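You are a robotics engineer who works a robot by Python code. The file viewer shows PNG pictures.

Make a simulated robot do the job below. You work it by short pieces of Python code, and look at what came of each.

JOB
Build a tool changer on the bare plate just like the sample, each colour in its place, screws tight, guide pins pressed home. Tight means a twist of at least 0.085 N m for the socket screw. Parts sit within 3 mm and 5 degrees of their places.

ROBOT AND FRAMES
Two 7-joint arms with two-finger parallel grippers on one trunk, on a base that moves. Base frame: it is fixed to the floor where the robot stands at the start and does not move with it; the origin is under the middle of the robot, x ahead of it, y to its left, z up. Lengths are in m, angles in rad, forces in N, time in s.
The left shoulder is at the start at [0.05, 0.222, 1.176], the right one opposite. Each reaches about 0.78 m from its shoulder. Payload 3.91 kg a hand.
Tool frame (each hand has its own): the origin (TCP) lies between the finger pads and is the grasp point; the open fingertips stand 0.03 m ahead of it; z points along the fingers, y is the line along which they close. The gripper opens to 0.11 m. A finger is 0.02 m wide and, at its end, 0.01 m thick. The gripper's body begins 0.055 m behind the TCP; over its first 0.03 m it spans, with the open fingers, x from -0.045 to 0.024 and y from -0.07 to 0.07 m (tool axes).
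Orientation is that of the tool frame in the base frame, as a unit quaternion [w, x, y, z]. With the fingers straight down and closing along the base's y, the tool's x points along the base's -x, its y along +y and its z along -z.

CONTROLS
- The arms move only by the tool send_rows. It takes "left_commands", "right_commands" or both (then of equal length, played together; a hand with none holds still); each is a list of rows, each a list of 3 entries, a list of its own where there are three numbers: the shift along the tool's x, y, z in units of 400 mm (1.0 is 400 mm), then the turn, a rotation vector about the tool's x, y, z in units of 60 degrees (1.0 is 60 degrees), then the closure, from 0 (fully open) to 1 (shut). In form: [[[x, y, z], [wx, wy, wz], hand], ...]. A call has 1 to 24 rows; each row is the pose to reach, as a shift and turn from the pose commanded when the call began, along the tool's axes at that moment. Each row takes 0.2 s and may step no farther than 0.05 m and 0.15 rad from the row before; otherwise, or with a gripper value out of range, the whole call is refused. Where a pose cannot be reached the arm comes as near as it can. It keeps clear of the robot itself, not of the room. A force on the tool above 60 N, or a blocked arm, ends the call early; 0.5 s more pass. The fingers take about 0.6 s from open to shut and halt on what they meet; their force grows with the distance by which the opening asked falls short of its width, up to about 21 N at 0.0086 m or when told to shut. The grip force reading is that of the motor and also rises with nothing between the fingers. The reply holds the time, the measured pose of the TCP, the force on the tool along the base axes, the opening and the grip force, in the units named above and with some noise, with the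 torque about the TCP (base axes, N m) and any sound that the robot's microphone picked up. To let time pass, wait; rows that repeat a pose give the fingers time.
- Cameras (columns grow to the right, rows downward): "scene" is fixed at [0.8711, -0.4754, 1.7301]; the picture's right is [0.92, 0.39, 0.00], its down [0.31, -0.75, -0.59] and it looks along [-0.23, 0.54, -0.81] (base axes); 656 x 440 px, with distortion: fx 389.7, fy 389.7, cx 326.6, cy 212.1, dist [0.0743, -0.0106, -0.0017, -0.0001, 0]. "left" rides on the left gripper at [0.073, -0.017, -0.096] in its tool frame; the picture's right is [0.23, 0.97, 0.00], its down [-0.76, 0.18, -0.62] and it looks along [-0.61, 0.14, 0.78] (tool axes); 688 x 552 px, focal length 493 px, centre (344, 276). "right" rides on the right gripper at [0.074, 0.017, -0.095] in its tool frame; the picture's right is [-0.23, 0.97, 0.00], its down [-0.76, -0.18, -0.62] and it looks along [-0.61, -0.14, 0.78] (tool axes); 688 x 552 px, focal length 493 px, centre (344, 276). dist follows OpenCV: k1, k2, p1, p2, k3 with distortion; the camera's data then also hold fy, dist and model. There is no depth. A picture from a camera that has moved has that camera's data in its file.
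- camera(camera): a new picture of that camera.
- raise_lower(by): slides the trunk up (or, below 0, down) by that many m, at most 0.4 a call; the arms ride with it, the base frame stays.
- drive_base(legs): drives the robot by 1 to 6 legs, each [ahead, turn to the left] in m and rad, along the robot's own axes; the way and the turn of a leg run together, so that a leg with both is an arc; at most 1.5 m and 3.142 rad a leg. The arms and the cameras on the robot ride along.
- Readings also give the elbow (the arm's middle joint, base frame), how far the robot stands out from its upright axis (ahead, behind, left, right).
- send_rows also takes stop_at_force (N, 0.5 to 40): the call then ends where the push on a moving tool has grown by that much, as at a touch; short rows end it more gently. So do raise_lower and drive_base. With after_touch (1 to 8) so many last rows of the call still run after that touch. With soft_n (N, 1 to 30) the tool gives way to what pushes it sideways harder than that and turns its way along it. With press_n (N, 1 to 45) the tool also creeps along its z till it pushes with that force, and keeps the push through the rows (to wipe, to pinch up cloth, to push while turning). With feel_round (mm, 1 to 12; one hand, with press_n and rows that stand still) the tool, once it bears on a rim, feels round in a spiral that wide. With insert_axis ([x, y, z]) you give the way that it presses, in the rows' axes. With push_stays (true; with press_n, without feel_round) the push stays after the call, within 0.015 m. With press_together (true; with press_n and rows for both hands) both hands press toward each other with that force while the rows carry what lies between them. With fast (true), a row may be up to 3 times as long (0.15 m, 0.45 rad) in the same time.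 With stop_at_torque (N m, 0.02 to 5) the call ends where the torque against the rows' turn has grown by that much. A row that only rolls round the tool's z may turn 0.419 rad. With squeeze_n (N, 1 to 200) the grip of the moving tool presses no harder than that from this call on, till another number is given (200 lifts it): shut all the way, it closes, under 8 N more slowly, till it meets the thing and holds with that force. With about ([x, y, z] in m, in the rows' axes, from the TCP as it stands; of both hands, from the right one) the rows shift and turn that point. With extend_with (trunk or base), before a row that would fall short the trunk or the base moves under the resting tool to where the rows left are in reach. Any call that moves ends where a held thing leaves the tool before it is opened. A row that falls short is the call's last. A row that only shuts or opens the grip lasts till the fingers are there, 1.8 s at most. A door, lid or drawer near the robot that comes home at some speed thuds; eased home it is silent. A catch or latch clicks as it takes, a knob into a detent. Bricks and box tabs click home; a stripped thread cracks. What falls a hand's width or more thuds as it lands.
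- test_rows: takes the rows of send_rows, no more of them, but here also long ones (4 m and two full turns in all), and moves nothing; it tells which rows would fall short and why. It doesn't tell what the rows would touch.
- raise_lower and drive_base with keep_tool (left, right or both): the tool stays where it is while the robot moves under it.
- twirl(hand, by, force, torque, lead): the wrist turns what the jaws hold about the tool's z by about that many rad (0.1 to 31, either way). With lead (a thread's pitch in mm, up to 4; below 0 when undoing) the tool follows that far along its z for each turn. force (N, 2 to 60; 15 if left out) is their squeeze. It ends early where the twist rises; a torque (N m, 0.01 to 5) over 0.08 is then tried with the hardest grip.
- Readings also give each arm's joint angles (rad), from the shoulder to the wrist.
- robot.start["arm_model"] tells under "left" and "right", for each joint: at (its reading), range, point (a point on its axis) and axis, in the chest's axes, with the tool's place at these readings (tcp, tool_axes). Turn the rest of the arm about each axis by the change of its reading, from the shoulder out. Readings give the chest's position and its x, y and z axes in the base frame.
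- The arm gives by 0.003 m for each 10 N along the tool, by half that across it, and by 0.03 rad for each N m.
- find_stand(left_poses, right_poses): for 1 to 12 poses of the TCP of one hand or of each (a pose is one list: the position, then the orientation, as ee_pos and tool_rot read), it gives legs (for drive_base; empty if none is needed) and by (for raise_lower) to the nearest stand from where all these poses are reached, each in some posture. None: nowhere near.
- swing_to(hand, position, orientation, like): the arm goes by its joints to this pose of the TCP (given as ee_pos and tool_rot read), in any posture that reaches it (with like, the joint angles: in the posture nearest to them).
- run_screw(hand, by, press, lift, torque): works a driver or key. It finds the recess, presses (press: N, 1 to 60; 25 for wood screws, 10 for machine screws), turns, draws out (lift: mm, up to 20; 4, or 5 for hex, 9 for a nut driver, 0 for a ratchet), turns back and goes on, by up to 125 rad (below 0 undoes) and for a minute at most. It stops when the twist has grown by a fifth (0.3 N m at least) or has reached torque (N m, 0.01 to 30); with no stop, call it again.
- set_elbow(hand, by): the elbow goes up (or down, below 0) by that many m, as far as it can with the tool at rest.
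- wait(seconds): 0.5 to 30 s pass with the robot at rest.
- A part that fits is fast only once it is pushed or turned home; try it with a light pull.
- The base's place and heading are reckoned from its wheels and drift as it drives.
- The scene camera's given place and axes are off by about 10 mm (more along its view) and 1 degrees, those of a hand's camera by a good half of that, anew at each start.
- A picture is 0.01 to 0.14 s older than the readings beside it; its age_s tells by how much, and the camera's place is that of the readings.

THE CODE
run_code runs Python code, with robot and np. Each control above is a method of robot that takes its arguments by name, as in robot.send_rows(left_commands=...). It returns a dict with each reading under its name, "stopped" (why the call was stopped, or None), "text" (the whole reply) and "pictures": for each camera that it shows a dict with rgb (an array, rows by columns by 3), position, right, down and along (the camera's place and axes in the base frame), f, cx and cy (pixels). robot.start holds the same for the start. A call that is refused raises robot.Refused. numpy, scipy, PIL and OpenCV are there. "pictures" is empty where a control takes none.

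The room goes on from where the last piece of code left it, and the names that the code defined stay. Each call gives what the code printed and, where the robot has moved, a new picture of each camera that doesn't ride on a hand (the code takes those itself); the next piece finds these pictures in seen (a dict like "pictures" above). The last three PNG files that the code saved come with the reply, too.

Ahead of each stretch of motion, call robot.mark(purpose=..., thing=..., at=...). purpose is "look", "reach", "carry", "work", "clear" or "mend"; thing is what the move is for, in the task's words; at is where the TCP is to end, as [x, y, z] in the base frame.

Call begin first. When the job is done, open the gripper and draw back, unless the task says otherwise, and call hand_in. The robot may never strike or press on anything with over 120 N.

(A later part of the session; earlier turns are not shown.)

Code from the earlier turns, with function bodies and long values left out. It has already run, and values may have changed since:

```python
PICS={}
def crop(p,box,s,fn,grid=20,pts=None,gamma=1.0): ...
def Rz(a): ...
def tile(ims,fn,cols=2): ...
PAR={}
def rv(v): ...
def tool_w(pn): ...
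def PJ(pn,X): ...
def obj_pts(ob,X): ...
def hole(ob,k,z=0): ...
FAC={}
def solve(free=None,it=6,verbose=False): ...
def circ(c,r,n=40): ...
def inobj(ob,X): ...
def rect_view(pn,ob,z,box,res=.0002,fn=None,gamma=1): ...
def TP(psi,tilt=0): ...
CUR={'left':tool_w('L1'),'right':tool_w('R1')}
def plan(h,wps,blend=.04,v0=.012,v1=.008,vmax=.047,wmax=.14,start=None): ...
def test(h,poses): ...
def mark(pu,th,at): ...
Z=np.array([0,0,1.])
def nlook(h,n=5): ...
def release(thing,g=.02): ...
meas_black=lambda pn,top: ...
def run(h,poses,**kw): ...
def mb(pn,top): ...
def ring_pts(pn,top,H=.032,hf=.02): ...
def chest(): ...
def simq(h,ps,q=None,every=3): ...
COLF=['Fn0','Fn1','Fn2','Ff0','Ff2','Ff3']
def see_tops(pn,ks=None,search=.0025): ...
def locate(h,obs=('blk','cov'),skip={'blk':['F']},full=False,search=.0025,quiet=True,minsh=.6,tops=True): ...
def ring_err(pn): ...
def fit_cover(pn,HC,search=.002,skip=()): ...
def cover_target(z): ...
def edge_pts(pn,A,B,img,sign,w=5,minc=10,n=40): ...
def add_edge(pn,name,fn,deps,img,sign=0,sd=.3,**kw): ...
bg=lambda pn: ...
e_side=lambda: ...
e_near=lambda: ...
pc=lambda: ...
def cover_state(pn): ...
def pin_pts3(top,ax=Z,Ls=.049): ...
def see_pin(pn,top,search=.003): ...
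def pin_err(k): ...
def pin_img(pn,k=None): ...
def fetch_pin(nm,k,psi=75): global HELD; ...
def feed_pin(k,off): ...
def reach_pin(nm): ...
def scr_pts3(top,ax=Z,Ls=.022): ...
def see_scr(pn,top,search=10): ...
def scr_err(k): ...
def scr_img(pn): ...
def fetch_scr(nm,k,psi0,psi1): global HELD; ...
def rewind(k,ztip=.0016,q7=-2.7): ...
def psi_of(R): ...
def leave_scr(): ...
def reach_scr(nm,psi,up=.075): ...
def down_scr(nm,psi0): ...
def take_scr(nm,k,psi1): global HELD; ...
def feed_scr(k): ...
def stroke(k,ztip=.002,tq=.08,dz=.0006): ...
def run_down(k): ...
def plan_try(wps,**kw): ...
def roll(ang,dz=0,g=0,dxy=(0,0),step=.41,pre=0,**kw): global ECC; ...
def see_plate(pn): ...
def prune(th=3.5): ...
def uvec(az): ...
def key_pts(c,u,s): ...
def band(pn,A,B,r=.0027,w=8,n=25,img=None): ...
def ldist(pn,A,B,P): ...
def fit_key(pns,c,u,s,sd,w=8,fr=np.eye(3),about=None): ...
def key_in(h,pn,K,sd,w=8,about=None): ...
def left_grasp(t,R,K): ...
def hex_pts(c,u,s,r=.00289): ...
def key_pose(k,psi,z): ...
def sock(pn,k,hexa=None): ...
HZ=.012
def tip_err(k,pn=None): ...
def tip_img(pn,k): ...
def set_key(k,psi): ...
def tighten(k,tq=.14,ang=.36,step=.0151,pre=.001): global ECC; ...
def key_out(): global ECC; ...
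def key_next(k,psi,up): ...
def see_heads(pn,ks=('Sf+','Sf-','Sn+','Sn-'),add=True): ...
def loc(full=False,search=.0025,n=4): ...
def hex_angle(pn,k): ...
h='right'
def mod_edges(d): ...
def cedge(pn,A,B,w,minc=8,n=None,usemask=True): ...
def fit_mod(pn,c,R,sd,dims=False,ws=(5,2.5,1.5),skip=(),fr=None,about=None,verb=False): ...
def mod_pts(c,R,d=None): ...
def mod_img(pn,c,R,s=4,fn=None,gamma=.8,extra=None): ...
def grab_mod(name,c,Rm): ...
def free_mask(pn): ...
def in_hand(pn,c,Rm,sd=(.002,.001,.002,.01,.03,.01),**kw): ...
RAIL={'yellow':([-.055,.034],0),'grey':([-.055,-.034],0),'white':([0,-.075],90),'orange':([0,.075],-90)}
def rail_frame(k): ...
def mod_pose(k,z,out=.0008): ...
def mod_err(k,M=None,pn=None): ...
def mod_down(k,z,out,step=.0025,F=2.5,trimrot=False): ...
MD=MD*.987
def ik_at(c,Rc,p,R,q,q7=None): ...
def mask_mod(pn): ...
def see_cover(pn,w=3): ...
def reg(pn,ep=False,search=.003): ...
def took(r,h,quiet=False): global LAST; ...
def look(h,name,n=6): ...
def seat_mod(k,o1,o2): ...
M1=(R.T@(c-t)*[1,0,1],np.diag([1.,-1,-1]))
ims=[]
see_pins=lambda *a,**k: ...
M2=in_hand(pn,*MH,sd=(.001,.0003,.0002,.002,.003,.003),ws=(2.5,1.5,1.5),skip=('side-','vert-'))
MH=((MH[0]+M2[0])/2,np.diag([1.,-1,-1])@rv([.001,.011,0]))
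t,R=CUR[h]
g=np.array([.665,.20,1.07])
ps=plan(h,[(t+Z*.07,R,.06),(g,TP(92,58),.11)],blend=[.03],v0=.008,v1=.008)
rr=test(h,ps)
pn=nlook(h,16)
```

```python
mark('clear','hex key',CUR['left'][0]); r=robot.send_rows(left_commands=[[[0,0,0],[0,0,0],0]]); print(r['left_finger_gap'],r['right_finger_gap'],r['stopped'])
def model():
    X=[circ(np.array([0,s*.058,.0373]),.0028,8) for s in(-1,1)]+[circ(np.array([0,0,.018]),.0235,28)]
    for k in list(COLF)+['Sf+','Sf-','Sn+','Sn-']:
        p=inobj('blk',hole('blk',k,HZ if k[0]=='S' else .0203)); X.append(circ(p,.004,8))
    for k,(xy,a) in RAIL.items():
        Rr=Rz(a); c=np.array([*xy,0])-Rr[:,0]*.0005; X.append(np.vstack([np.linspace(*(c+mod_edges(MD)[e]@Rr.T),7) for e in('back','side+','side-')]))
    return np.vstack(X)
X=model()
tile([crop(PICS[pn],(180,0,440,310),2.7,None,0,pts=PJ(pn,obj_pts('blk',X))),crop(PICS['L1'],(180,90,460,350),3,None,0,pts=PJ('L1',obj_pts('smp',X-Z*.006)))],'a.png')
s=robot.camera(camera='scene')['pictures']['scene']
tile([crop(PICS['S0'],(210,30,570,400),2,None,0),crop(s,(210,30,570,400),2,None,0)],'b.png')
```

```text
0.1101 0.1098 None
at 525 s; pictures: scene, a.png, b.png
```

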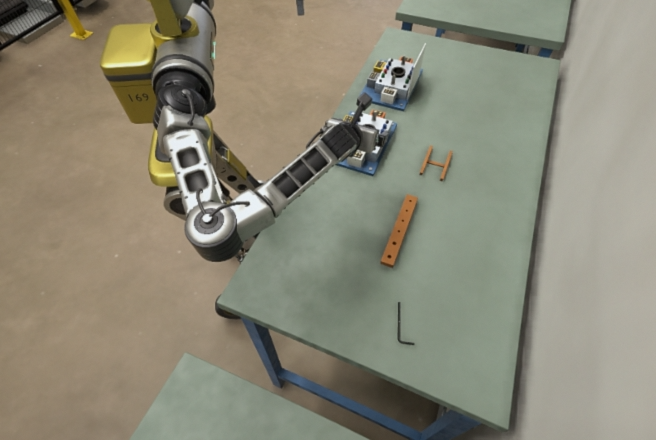

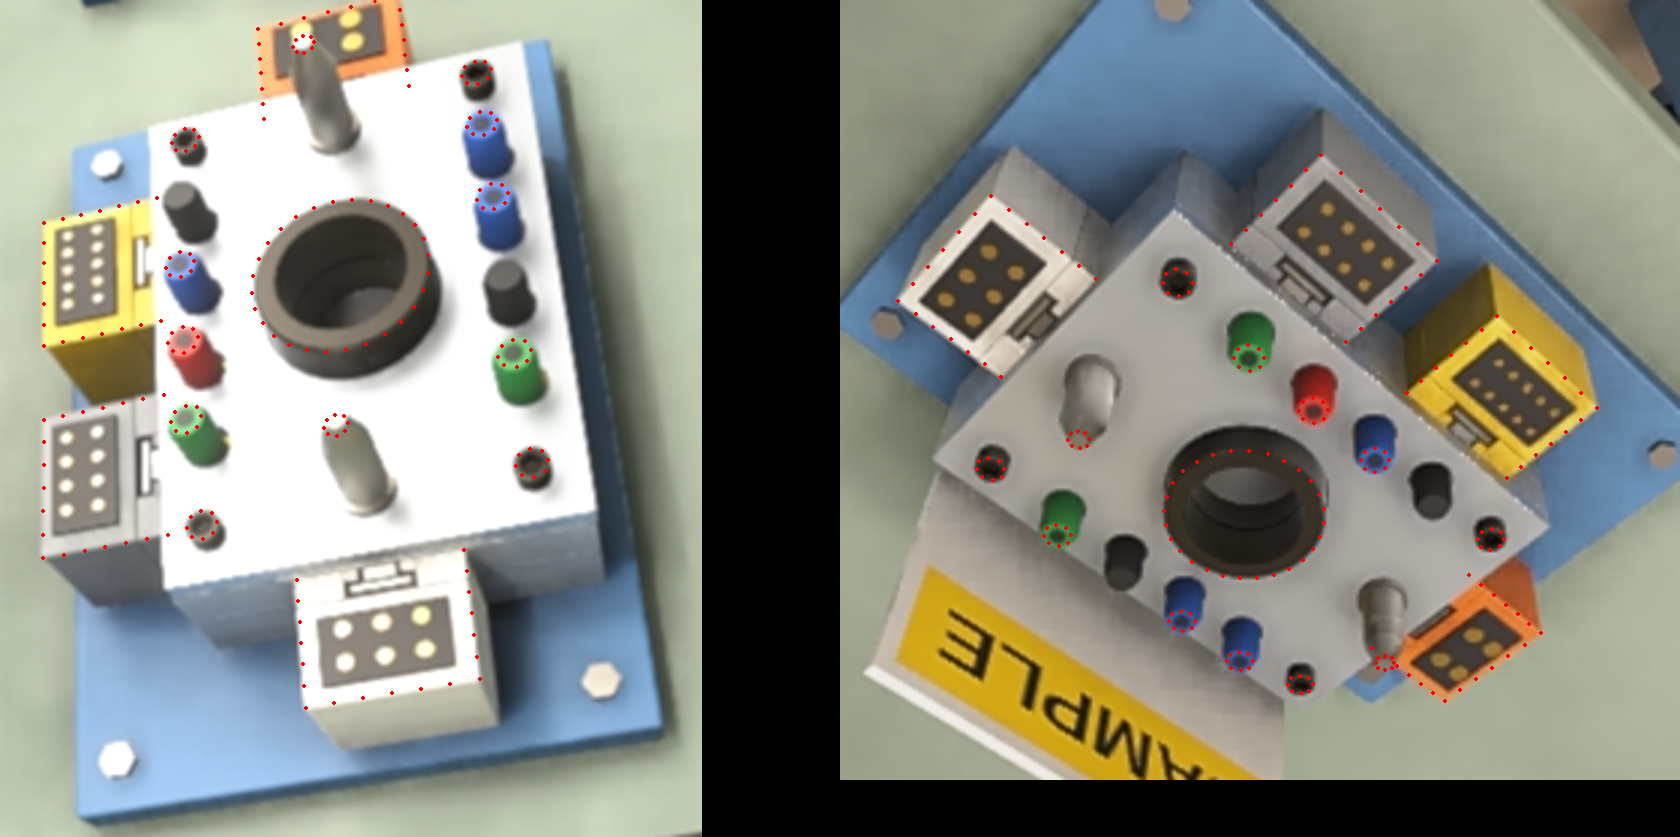

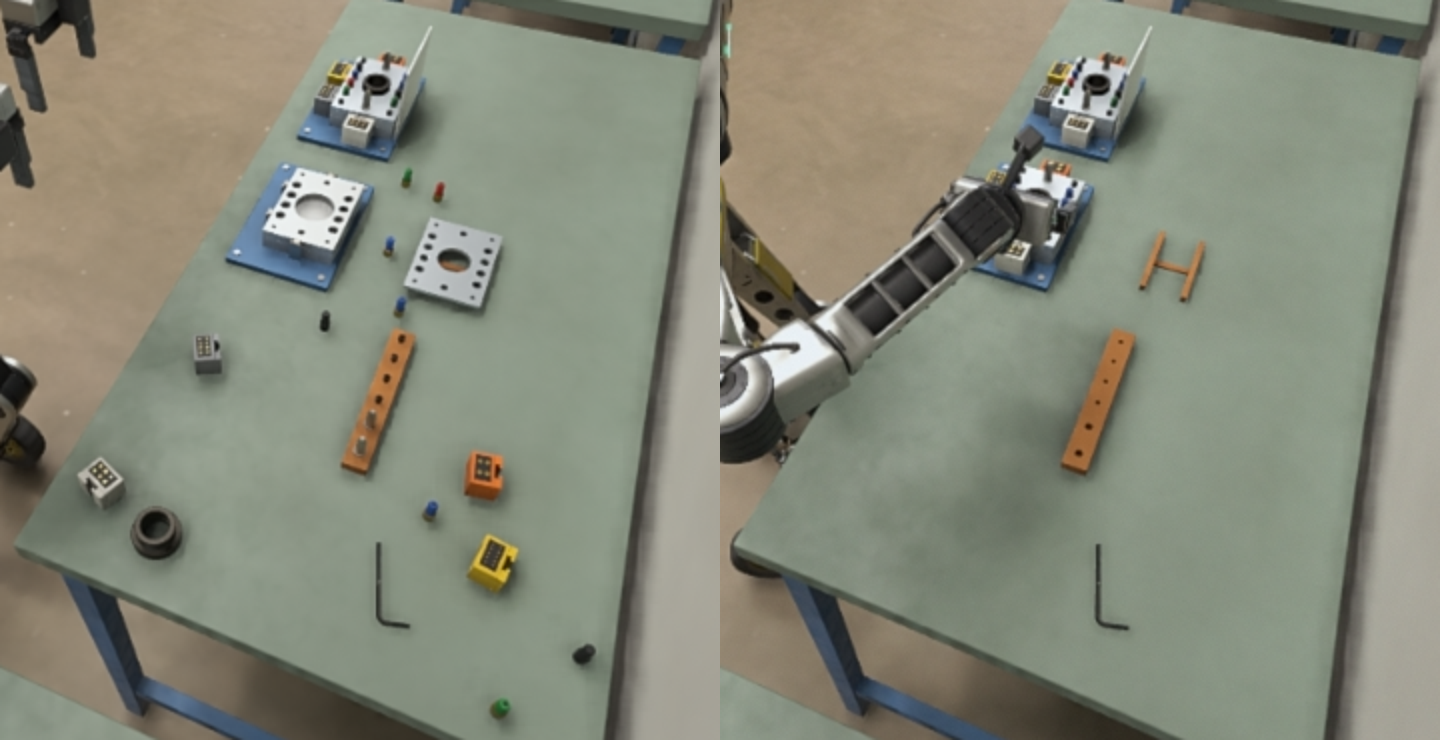

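Request:
hand_in()

```text
Handed in.
```

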